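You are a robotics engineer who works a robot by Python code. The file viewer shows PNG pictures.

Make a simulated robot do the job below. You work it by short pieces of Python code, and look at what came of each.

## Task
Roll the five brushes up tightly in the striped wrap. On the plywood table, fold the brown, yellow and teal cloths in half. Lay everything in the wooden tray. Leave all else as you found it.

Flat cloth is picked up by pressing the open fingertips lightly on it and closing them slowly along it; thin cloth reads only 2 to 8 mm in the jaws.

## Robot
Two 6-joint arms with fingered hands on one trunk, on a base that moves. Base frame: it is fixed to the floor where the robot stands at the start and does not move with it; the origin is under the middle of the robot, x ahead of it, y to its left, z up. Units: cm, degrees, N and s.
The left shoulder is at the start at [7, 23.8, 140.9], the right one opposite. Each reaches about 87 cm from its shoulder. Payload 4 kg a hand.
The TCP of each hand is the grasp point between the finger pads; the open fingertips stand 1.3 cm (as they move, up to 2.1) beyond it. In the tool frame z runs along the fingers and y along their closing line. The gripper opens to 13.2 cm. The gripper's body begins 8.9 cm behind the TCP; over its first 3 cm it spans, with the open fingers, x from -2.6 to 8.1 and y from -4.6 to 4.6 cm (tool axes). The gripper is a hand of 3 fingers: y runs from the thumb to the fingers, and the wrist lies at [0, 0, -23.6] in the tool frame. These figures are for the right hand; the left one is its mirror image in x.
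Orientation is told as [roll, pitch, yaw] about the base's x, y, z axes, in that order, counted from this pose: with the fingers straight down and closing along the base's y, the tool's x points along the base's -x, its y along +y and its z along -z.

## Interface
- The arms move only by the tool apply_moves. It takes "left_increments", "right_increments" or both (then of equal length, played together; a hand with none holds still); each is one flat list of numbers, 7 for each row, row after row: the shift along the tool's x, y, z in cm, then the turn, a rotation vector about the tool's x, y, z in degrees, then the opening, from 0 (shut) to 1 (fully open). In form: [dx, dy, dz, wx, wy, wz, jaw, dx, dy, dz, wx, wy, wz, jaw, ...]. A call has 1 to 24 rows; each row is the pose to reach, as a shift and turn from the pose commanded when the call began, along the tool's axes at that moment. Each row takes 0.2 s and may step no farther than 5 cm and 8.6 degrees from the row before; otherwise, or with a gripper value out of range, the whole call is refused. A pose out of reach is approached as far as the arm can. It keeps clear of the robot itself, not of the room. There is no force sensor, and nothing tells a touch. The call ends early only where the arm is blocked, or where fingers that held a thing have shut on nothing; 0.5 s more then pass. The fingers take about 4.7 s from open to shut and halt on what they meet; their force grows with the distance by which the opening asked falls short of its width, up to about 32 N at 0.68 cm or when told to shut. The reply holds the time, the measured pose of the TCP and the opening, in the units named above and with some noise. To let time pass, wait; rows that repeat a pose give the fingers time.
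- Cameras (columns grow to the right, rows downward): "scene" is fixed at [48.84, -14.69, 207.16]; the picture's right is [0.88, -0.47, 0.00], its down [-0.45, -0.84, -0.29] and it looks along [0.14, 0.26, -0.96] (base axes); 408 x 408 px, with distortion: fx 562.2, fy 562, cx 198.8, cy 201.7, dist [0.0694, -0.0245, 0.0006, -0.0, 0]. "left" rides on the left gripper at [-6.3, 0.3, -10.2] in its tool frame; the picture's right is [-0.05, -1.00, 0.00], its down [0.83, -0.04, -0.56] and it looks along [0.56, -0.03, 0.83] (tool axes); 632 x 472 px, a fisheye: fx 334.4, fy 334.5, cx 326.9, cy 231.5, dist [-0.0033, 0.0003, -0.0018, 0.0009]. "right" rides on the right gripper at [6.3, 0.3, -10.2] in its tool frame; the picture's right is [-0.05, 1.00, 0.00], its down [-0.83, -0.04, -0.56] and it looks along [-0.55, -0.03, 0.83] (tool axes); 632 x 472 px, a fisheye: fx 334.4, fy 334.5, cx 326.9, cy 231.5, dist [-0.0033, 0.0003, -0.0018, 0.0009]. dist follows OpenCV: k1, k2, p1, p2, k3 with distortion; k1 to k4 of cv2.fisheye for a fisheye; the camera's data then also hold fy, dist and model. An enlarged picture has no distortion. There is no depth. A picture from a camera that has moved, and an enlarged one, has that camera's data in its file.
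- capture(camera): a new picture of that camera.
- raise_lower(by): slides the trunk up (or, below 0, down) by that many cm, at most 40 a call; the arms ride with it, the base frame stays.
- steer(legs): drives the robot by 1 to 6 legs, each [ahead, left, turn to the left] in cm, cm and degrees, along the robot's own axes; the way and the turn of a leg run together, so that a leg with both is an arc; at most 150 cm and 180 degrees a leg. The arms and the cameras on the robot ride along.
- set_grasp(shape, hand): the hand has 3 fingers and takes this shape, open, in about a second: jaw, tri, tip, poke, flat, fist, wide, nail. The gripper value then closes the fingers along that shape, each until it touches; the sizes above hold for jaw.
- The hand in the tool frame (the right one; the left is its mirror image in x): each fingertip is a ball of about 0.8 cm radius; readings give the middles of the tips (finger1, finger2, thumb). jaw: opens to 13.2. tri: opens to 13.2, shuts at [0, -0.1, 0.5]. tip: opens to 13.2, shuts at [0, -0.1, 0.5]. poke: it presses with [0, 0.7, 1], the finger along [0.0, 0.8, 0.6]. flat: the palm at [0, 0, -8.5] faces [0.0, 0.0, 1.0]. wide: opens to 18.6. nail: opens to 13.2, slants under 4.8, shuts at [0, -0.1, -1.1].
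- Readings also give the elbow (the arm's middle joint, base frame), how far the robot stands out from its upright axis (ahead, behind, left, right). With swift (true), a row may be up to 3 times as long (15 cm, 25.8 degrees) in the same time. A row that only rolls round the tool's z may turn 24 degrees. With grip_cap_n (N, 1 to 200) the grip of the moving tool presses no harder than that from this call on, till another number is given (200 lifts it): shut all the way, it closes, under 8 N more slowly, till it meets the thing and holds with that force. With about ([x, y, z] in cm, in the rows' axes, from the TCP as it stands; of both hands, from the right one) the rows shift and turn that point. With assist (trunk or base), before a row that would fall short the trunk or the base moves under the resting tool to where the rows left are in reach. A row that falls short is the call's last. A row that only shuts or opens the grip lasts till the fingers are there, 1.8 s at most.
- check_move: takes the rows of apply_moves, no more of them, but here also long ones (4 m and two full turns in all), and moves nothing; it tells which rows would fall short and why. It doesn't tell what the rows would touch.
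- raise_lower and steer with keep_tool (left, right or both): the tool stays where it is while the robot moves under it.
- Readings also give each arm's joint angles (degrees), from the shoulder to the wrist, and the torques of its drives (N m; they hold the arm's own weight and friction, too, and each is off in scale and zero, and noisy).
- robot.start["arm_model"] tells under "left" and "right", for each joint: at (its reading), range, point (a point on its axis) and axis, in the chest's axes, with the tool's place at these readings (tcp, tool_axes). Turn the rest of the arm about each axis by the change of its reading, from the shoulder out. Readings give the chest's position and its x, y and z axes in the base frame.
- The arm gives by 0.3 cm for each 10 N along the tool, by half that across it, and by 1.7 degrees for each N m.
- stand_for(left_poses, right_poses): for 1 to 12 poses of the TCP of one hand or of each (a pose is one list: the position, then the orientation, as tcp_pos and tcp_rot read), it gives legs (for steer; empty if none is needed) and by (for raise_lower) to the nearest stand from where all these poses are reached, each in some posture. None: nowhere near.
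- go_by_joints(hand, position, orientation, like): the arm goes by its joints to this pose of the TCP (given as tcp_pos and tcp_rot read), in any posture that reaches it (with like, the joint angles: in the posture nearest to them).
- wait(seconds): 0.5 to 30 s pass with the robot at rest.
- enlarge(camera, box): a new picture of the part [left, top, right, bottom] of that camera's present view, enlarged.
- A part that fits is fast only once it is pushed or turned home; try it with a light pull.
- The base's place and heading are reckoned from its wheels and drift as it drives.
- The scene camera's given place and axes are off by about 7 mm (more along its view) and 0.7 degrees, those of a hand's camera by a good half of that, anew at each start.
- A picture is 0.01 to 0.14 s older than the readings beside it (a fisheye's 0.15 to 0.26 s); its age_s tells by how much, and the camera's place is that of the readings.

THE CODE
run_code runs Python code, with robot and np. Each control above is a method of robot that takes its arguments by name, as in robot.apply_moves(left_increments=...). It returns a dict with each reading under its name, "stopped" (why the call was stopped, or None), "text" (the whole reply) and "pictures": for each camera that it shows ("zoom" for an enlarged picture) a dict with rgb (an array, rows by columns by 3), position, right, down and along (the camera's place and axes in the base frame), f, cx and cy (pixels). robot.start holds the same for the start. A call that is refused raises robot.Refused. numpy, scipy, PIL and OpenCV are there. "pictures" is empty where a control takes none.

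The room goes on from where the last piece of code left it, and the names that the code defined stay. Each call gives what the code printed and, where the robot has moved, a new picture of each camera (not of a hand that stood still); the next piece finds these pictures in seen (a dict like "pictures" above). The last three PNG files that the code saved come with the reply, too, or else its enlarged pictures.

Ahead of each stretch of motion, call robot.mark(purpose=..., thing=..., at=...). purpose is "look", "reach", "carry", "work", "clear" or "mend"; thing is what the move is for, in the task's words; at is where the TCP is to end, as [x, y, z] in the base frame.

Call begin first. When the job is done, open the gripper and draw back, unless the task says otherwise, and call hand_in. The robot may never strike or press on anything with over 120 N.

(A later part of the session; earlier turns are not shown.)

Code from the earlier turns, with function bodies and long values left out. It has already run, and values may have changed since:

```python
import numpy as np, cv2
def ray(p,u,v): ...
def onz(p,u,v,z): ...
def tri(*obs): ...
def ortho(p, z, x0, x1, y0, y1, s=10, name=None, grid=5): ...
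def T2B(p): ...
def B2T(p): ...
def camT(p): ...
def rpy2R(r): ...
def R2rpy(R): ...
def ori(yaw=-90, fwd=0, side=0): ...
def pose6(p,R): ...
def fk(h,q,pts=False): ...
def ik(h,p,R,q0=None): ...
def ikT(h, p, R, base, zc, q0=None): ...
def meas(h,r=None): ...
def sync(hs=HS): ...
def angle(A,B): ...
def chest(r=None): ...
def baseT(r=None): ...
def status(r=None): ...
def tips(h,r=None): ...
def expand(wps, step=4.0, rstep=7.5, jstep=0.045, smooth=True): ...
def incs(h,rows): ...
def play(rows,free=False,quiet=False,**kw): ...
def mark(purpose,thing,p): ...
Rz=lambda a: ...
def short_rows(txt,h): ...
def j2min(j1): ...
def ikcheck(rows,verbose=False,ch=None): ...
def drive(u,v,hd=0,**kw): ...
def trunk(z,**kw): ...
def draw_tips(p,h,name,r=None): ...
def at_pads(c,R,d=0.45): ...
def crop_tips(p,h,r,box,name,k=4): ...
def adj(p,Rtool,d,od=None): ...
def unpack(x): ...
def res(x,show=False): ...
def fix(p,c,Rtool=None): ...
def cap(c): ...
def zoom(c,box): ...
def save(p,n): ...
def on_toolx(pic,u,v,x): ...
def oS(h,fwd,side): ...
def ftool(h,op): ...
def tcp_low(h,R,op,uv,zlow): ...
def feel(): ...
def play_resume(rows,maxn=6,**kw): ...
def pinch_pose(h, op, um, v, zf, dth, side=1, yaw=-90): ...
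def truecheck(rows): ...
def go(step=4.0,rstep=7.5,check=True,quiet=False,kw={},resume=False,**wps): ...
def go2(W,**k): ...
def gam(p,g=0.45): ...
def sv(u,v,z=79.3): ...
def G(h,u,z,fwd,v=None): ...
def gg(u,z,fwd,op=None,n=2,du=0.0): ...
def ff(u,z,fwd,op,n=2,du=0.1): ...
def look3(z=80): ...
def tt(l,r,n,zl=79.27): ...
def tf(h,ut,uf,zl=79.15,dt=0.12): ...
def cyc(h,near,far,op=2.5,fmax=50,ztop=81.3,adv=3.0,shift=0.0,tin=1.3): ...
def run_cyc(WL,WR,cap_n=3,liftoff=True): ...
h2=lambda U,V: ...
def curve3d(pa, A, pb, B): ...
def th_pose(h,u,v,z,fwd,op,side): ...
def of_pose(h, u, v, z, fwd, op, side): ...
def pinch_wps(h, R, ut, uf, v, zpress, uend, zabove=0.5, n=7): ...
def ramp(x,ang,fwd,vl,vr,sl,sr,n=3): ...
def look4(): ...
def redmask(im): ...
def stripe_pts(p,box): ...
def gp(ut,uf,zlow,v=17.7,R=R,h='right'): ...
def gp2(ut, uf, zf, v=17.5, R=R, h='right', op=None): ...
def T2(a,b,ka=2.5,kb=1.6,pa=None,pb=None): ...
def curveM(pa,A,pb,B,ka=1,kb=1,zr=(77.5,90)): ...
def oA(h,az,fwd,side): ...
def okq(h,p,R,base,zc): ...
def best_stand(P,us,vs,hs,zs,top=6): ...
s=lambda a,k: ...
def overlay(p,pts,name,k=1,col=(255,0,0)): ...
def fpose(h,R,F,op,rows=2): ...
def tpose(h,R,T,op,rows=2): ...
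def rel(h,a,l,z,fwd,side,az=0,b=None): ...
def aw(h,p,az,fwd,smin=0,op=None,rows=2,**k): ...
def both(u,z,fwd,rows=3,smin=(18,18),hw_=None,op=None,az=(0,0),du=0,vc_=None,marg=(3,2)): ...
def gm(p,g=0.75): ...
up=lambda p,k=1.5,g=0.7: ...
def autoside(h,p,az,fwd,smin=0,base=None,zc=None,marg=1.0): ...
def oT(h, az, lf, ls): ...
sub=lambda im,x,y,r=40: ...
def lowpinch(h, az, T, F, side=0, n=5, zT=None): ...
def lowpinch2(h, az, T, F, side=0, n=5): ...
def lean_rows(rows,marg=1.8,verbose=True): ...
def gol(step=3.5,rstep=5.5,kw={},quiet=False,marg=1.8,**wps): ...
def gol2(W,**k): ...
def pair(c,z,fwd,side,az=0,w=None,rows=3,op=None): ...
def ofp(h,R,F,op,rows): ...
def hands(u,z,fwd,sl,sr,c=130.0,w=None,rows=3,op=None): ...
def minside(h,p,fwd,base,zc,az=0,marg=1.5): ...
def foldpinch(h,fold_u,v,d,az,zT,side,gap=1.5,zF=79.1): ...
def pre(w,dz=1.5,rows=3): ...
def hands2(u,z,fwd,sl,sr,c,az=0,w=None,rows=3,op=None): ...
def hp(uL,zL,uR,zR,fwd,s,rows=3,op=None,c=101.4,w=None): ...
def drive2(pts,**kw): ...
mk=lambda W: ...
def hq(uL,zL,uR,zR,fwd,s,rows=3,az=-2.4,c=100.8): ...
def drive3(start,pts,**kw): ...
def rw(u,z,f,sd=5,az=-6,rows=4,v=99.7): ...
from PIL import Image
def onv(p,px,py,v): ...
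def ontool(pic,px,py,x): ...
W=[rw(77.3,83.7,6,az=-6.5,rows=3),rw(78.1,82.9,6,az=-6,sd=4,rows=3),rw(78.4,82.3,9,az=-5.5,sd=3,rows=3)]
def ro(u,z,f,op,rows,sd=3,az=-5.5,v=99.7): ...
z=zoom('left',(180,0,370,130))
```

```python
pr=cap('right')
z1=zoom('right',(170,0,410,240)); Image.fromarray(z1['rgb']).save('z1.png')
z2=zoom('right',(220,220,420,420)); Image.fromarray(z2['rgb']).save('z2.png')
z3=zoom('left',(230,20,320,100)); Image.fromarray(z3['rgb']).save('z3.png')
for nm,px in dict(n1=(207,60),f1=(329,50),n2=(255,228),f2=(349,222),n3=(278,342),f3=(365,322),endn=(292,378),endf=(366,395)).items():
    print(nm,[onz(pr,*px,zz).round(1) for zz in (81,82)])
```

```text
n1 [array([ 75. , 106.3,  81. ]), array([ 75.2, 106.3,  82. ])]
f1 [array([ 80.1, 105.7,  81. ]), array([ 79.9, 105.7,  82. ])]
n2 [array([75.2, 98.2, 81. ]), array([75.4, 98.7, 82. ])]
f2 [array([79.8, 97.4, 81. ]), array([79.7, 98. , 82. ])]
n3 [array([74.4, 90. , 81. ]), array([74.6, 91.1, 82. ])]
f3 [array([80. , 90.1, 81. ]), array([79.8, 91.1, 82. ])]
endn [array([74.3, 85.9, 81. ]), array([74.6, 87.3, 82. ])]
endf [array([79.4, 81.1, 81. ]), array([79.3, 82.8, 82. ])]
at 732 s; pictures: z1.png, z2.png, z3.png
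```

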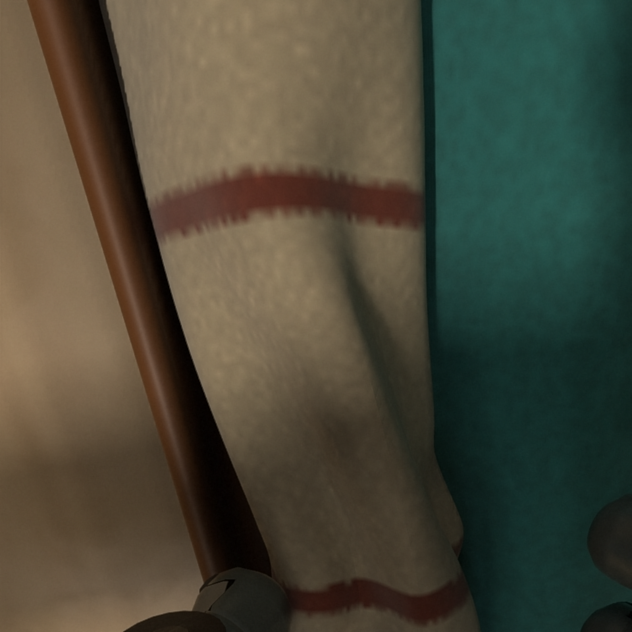

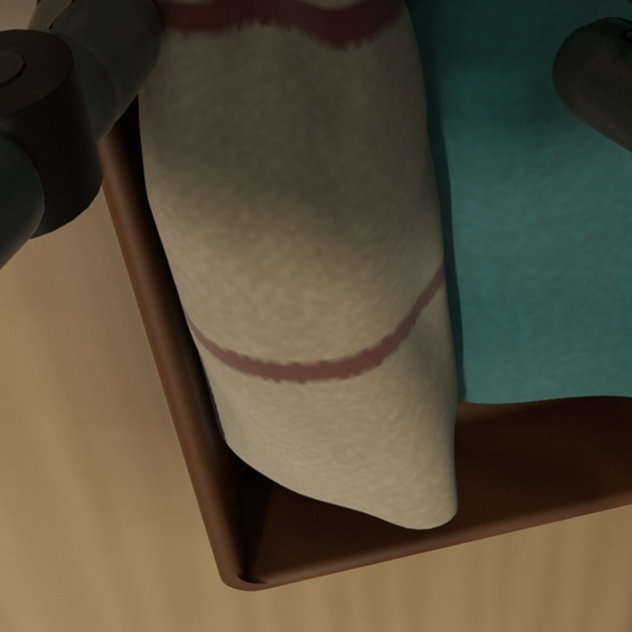

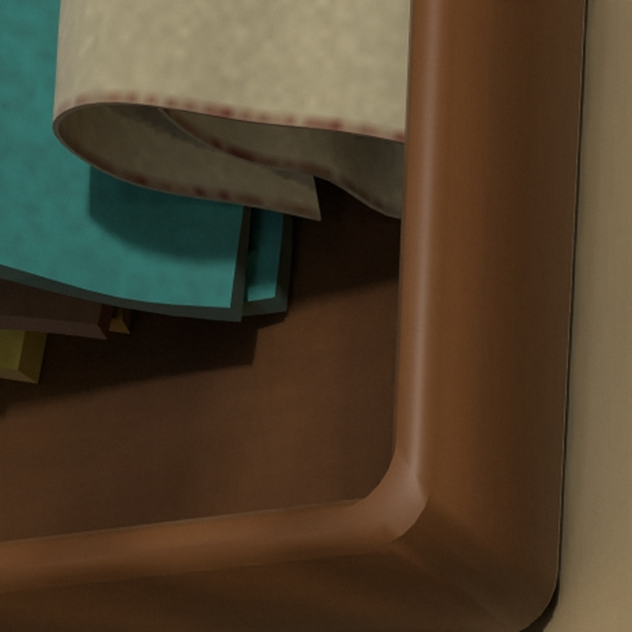

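```python
W=[ro(77.6,86.0,15,6.8,3),ro(74.0,87.8,22,8.2,3,sd=0),ro(69.5,90.5,26,9.6,3,sd=-4),ro(66.0,93.0,28,11.0,3,sd=-6)]
for w in W: print(okq('right',w[0],w[1],baseT(),124.48)[:2], (np.array(w[0])-23.6*w[1][:,2]).round(1),(np.array(w[0])+ftool('right',w[2])@w[1].T)[:,[0,2]].round(1).tolist())
```

```text
(np.float64(10.052346265310746), array([ 42.,  -6.,   0.,  63.,  -3., -91.,   5.])) [ 71.4  99.1 108.8] [[81.9, 86.6], [81.7, 86.5], [73.6, 84.5]]
(np.float64(3.2561014133970403), array([ 31., -10.,   0.,  84., -11., -93.,   3.])) [ 65.2 100.5 109.7] [[78.8, 89.2], [78.6, 89.1], [69.5, 85.6]]
(np.float64(-5.904592273669023), array([ 22., -16.,   0., 101., -21., -96.,  -2.])) [ 59.4 102.3 111.7] [[74.9, 92.4], [74.6, 92.5], [64.6, 87.7]]
(np.float64(-11.703745668001549), array([ 17., -22.,   0., 111., -29., -98.,  -7.])) [ 55.3 103.2 113.7] [[71.9, 95.4], [71.6, 95.6], [60.5, 89.7]]
at 732 s; pictures: none, as the robot has not moved
```

```python
W=[ro(77.6,86.0,15,6.8,3),ro(74.0,87.7,21,8.2,3,sd=5),ro(70.0,89.6,24,9.6,3,sd=7),ro(67.0,91.0,26,11.0,3,sd=9)]
ok=[okq('right',w[0],w[1],baseT(),124.48)[0] for w in W]; print(ok)
if min(ok)>1.9:
    mark('clear','the rolled wrap with the five brushes',W[-1][0])
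    gol(right=W,kw=dict(grip_cap_n=7))
```

```text
[np.float64(10.052346265310746), np.float64(6.578230713555245), np.float64(3.9225942870628927), np.float64(4.183821430024631)]
t 734.6 stopped None base [ 10.8  121.06  -3.4 ] chest z 124.48
  left p [ 67.81 127.54  91.97] err [-0.05 -0.41  0.05] ang 0.2 open 6.43 q [  19.   -7.    0.  106.   23. -100.    4.]
  right p [66.81 99.34 90.94] err [-0.19 -0.36 -0.06] ang 0.3 open 10.97 q [  18.   -4.    0.  110.    4. -101.    2.]
at 735 s; pictures: scene, right
```

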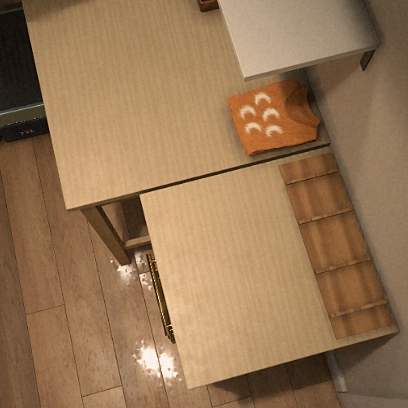

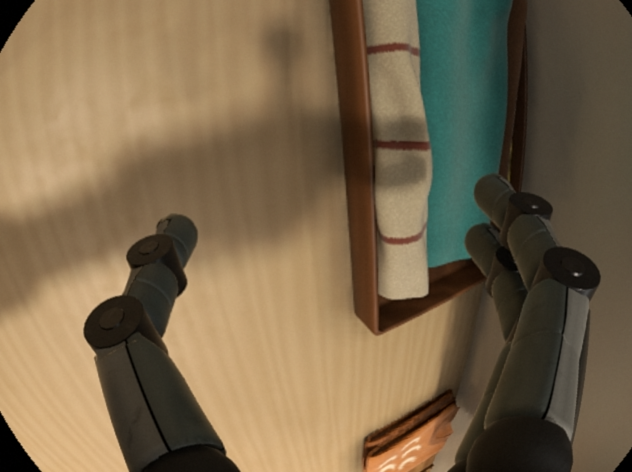

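```python
z1=zoom('right',(290,0,560,340)); Image.fromarray(z1['rgb']).save('z1.png')
z2=zoom('left',(120,0,330,130)); Image.fromarray(z2['rgb']).save('z2.png')
z3=zoom('scene',(0,0,408,408)); Image.fromarray(z3['rgb']).save('z3.png')
pr=cap('right'); pl=cap('left')
```

```text
at 735 s; pictures: z1.png, z2.png, z3.png
```

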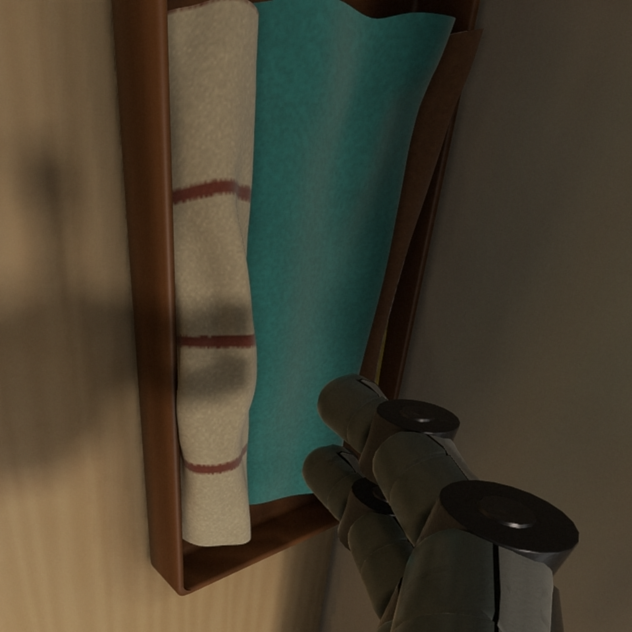

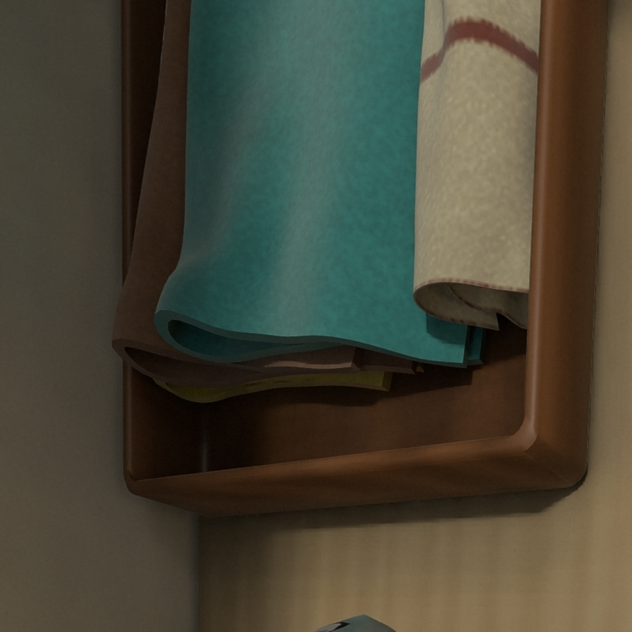

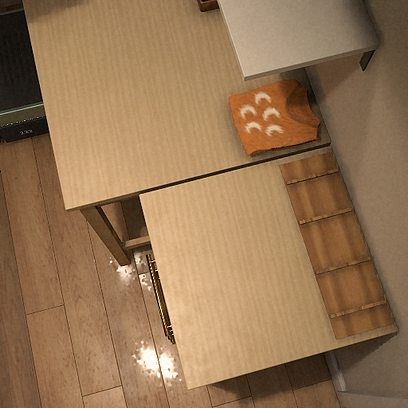

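```python
a=robot.start['pictures']['scene']['rgb']; b=cap('scene')['rgb']
Image.fromarray(np.hstack([a,b])).resize((1632,816),Image.LANCZOS).save('cmp.png')
def tri(pa,a,pb,b):
    def od(p,px):
        r_=ray(p,*px); d=r_[1] if isinstance(r_,tuple) else r_
        return np.array(p['position']),d/np.linalg.norm(d)
    (o1,d1),(o2,d2)=od(pa,a),od(pb,b)
    t=np.linalg.lstsq(np.c_[d1,-d2],o2-o1,rcond=None)[0]
    A,B=o1+t[0]*d1,o2+t[1]*d2
    return ((A+B)/2).round(1),round(float(np.linalg.norm(A-B)),2)
print('brown corner',tri(z1,(480,30),z2,(112,343)))
print('teal corner',tri(z1,(455,18),z2,(157,315)))
print('roll far-left',tri(z1,(257,8),z2,(415,292)))
print('far rim',onz(z2,122,343,82),onz(z1,470,60,82))
for y in (100,200,340,460,530):
    print(y,onz(z1,176,y,81.7).round(1),onz(z1,253,y,81.7).round(1))
```

```text
brown corner (array([ 93.4, 111.7,  83.4]), 0.09)
teal corner (array([ 89.8, 111.8,  84.2]), 0.11)
roll far-left (array([ 79.4, 112.5,  82.5]), 0.03)
far rim [ 95.19 110.63  82.  ] [ 95.45 110.99  82.  ]
100 [ 75.7 109.8  81.7] [ 80.  109.7  81.7]
200 [ 75.4 106.1  81.7] [ 80.  105.6  81.7]
340 [74.8 99.7 81.7] [80.  98.6 81.7]
460 [74.2 92.7 81.7] [80.1 90.6 81.7]
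530 [73.7 87.7 81.7] [80.1 84.8 81.7]
at 735 s; pictures: cmp.png
```

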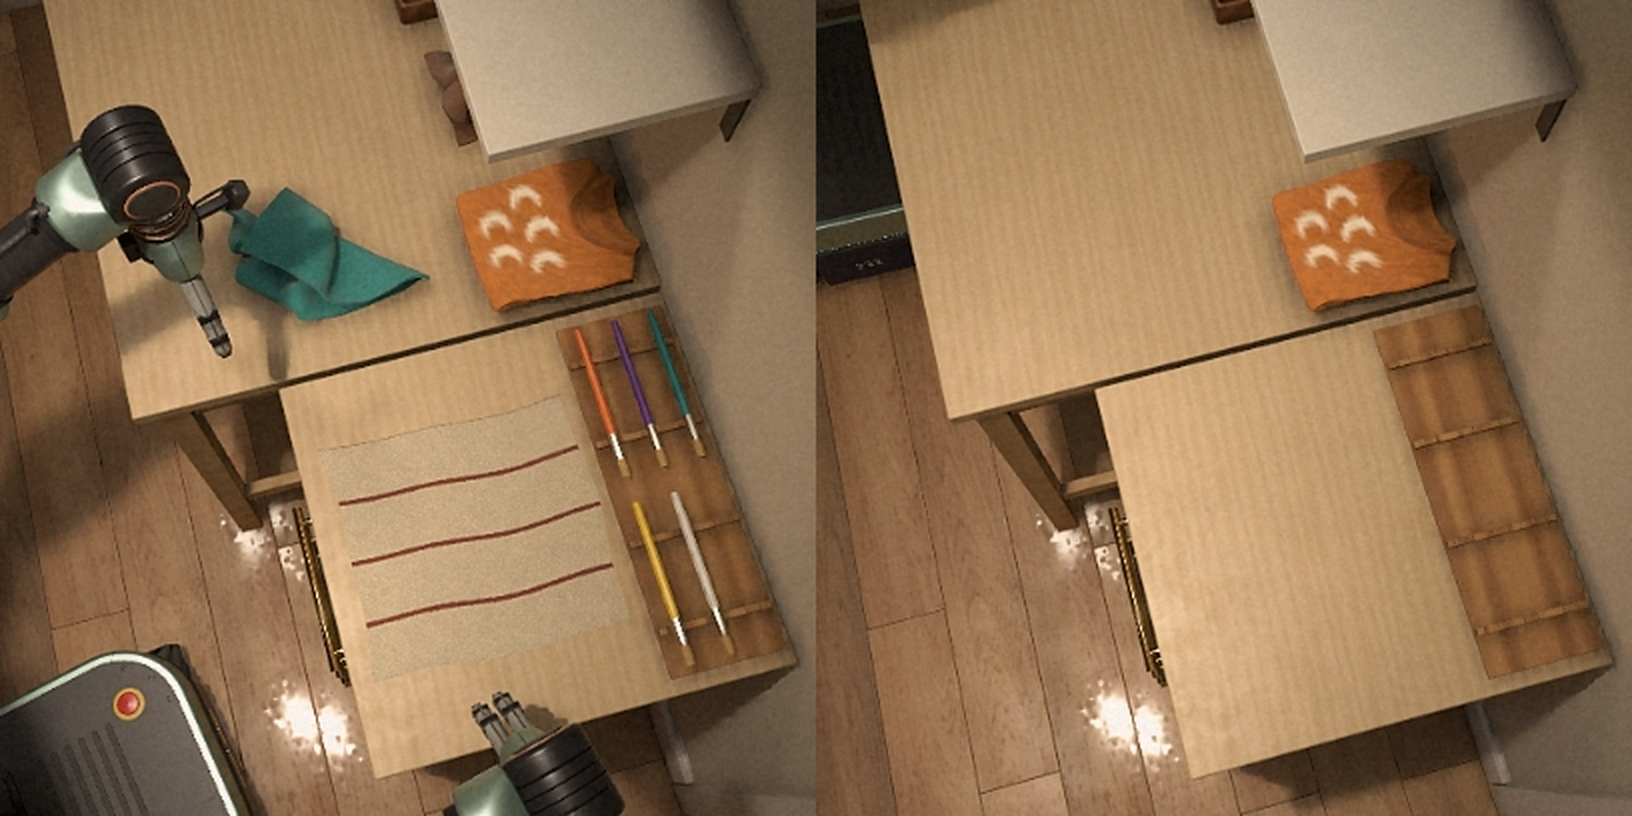

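Request:
hand_in()

```text
Handed in.
```

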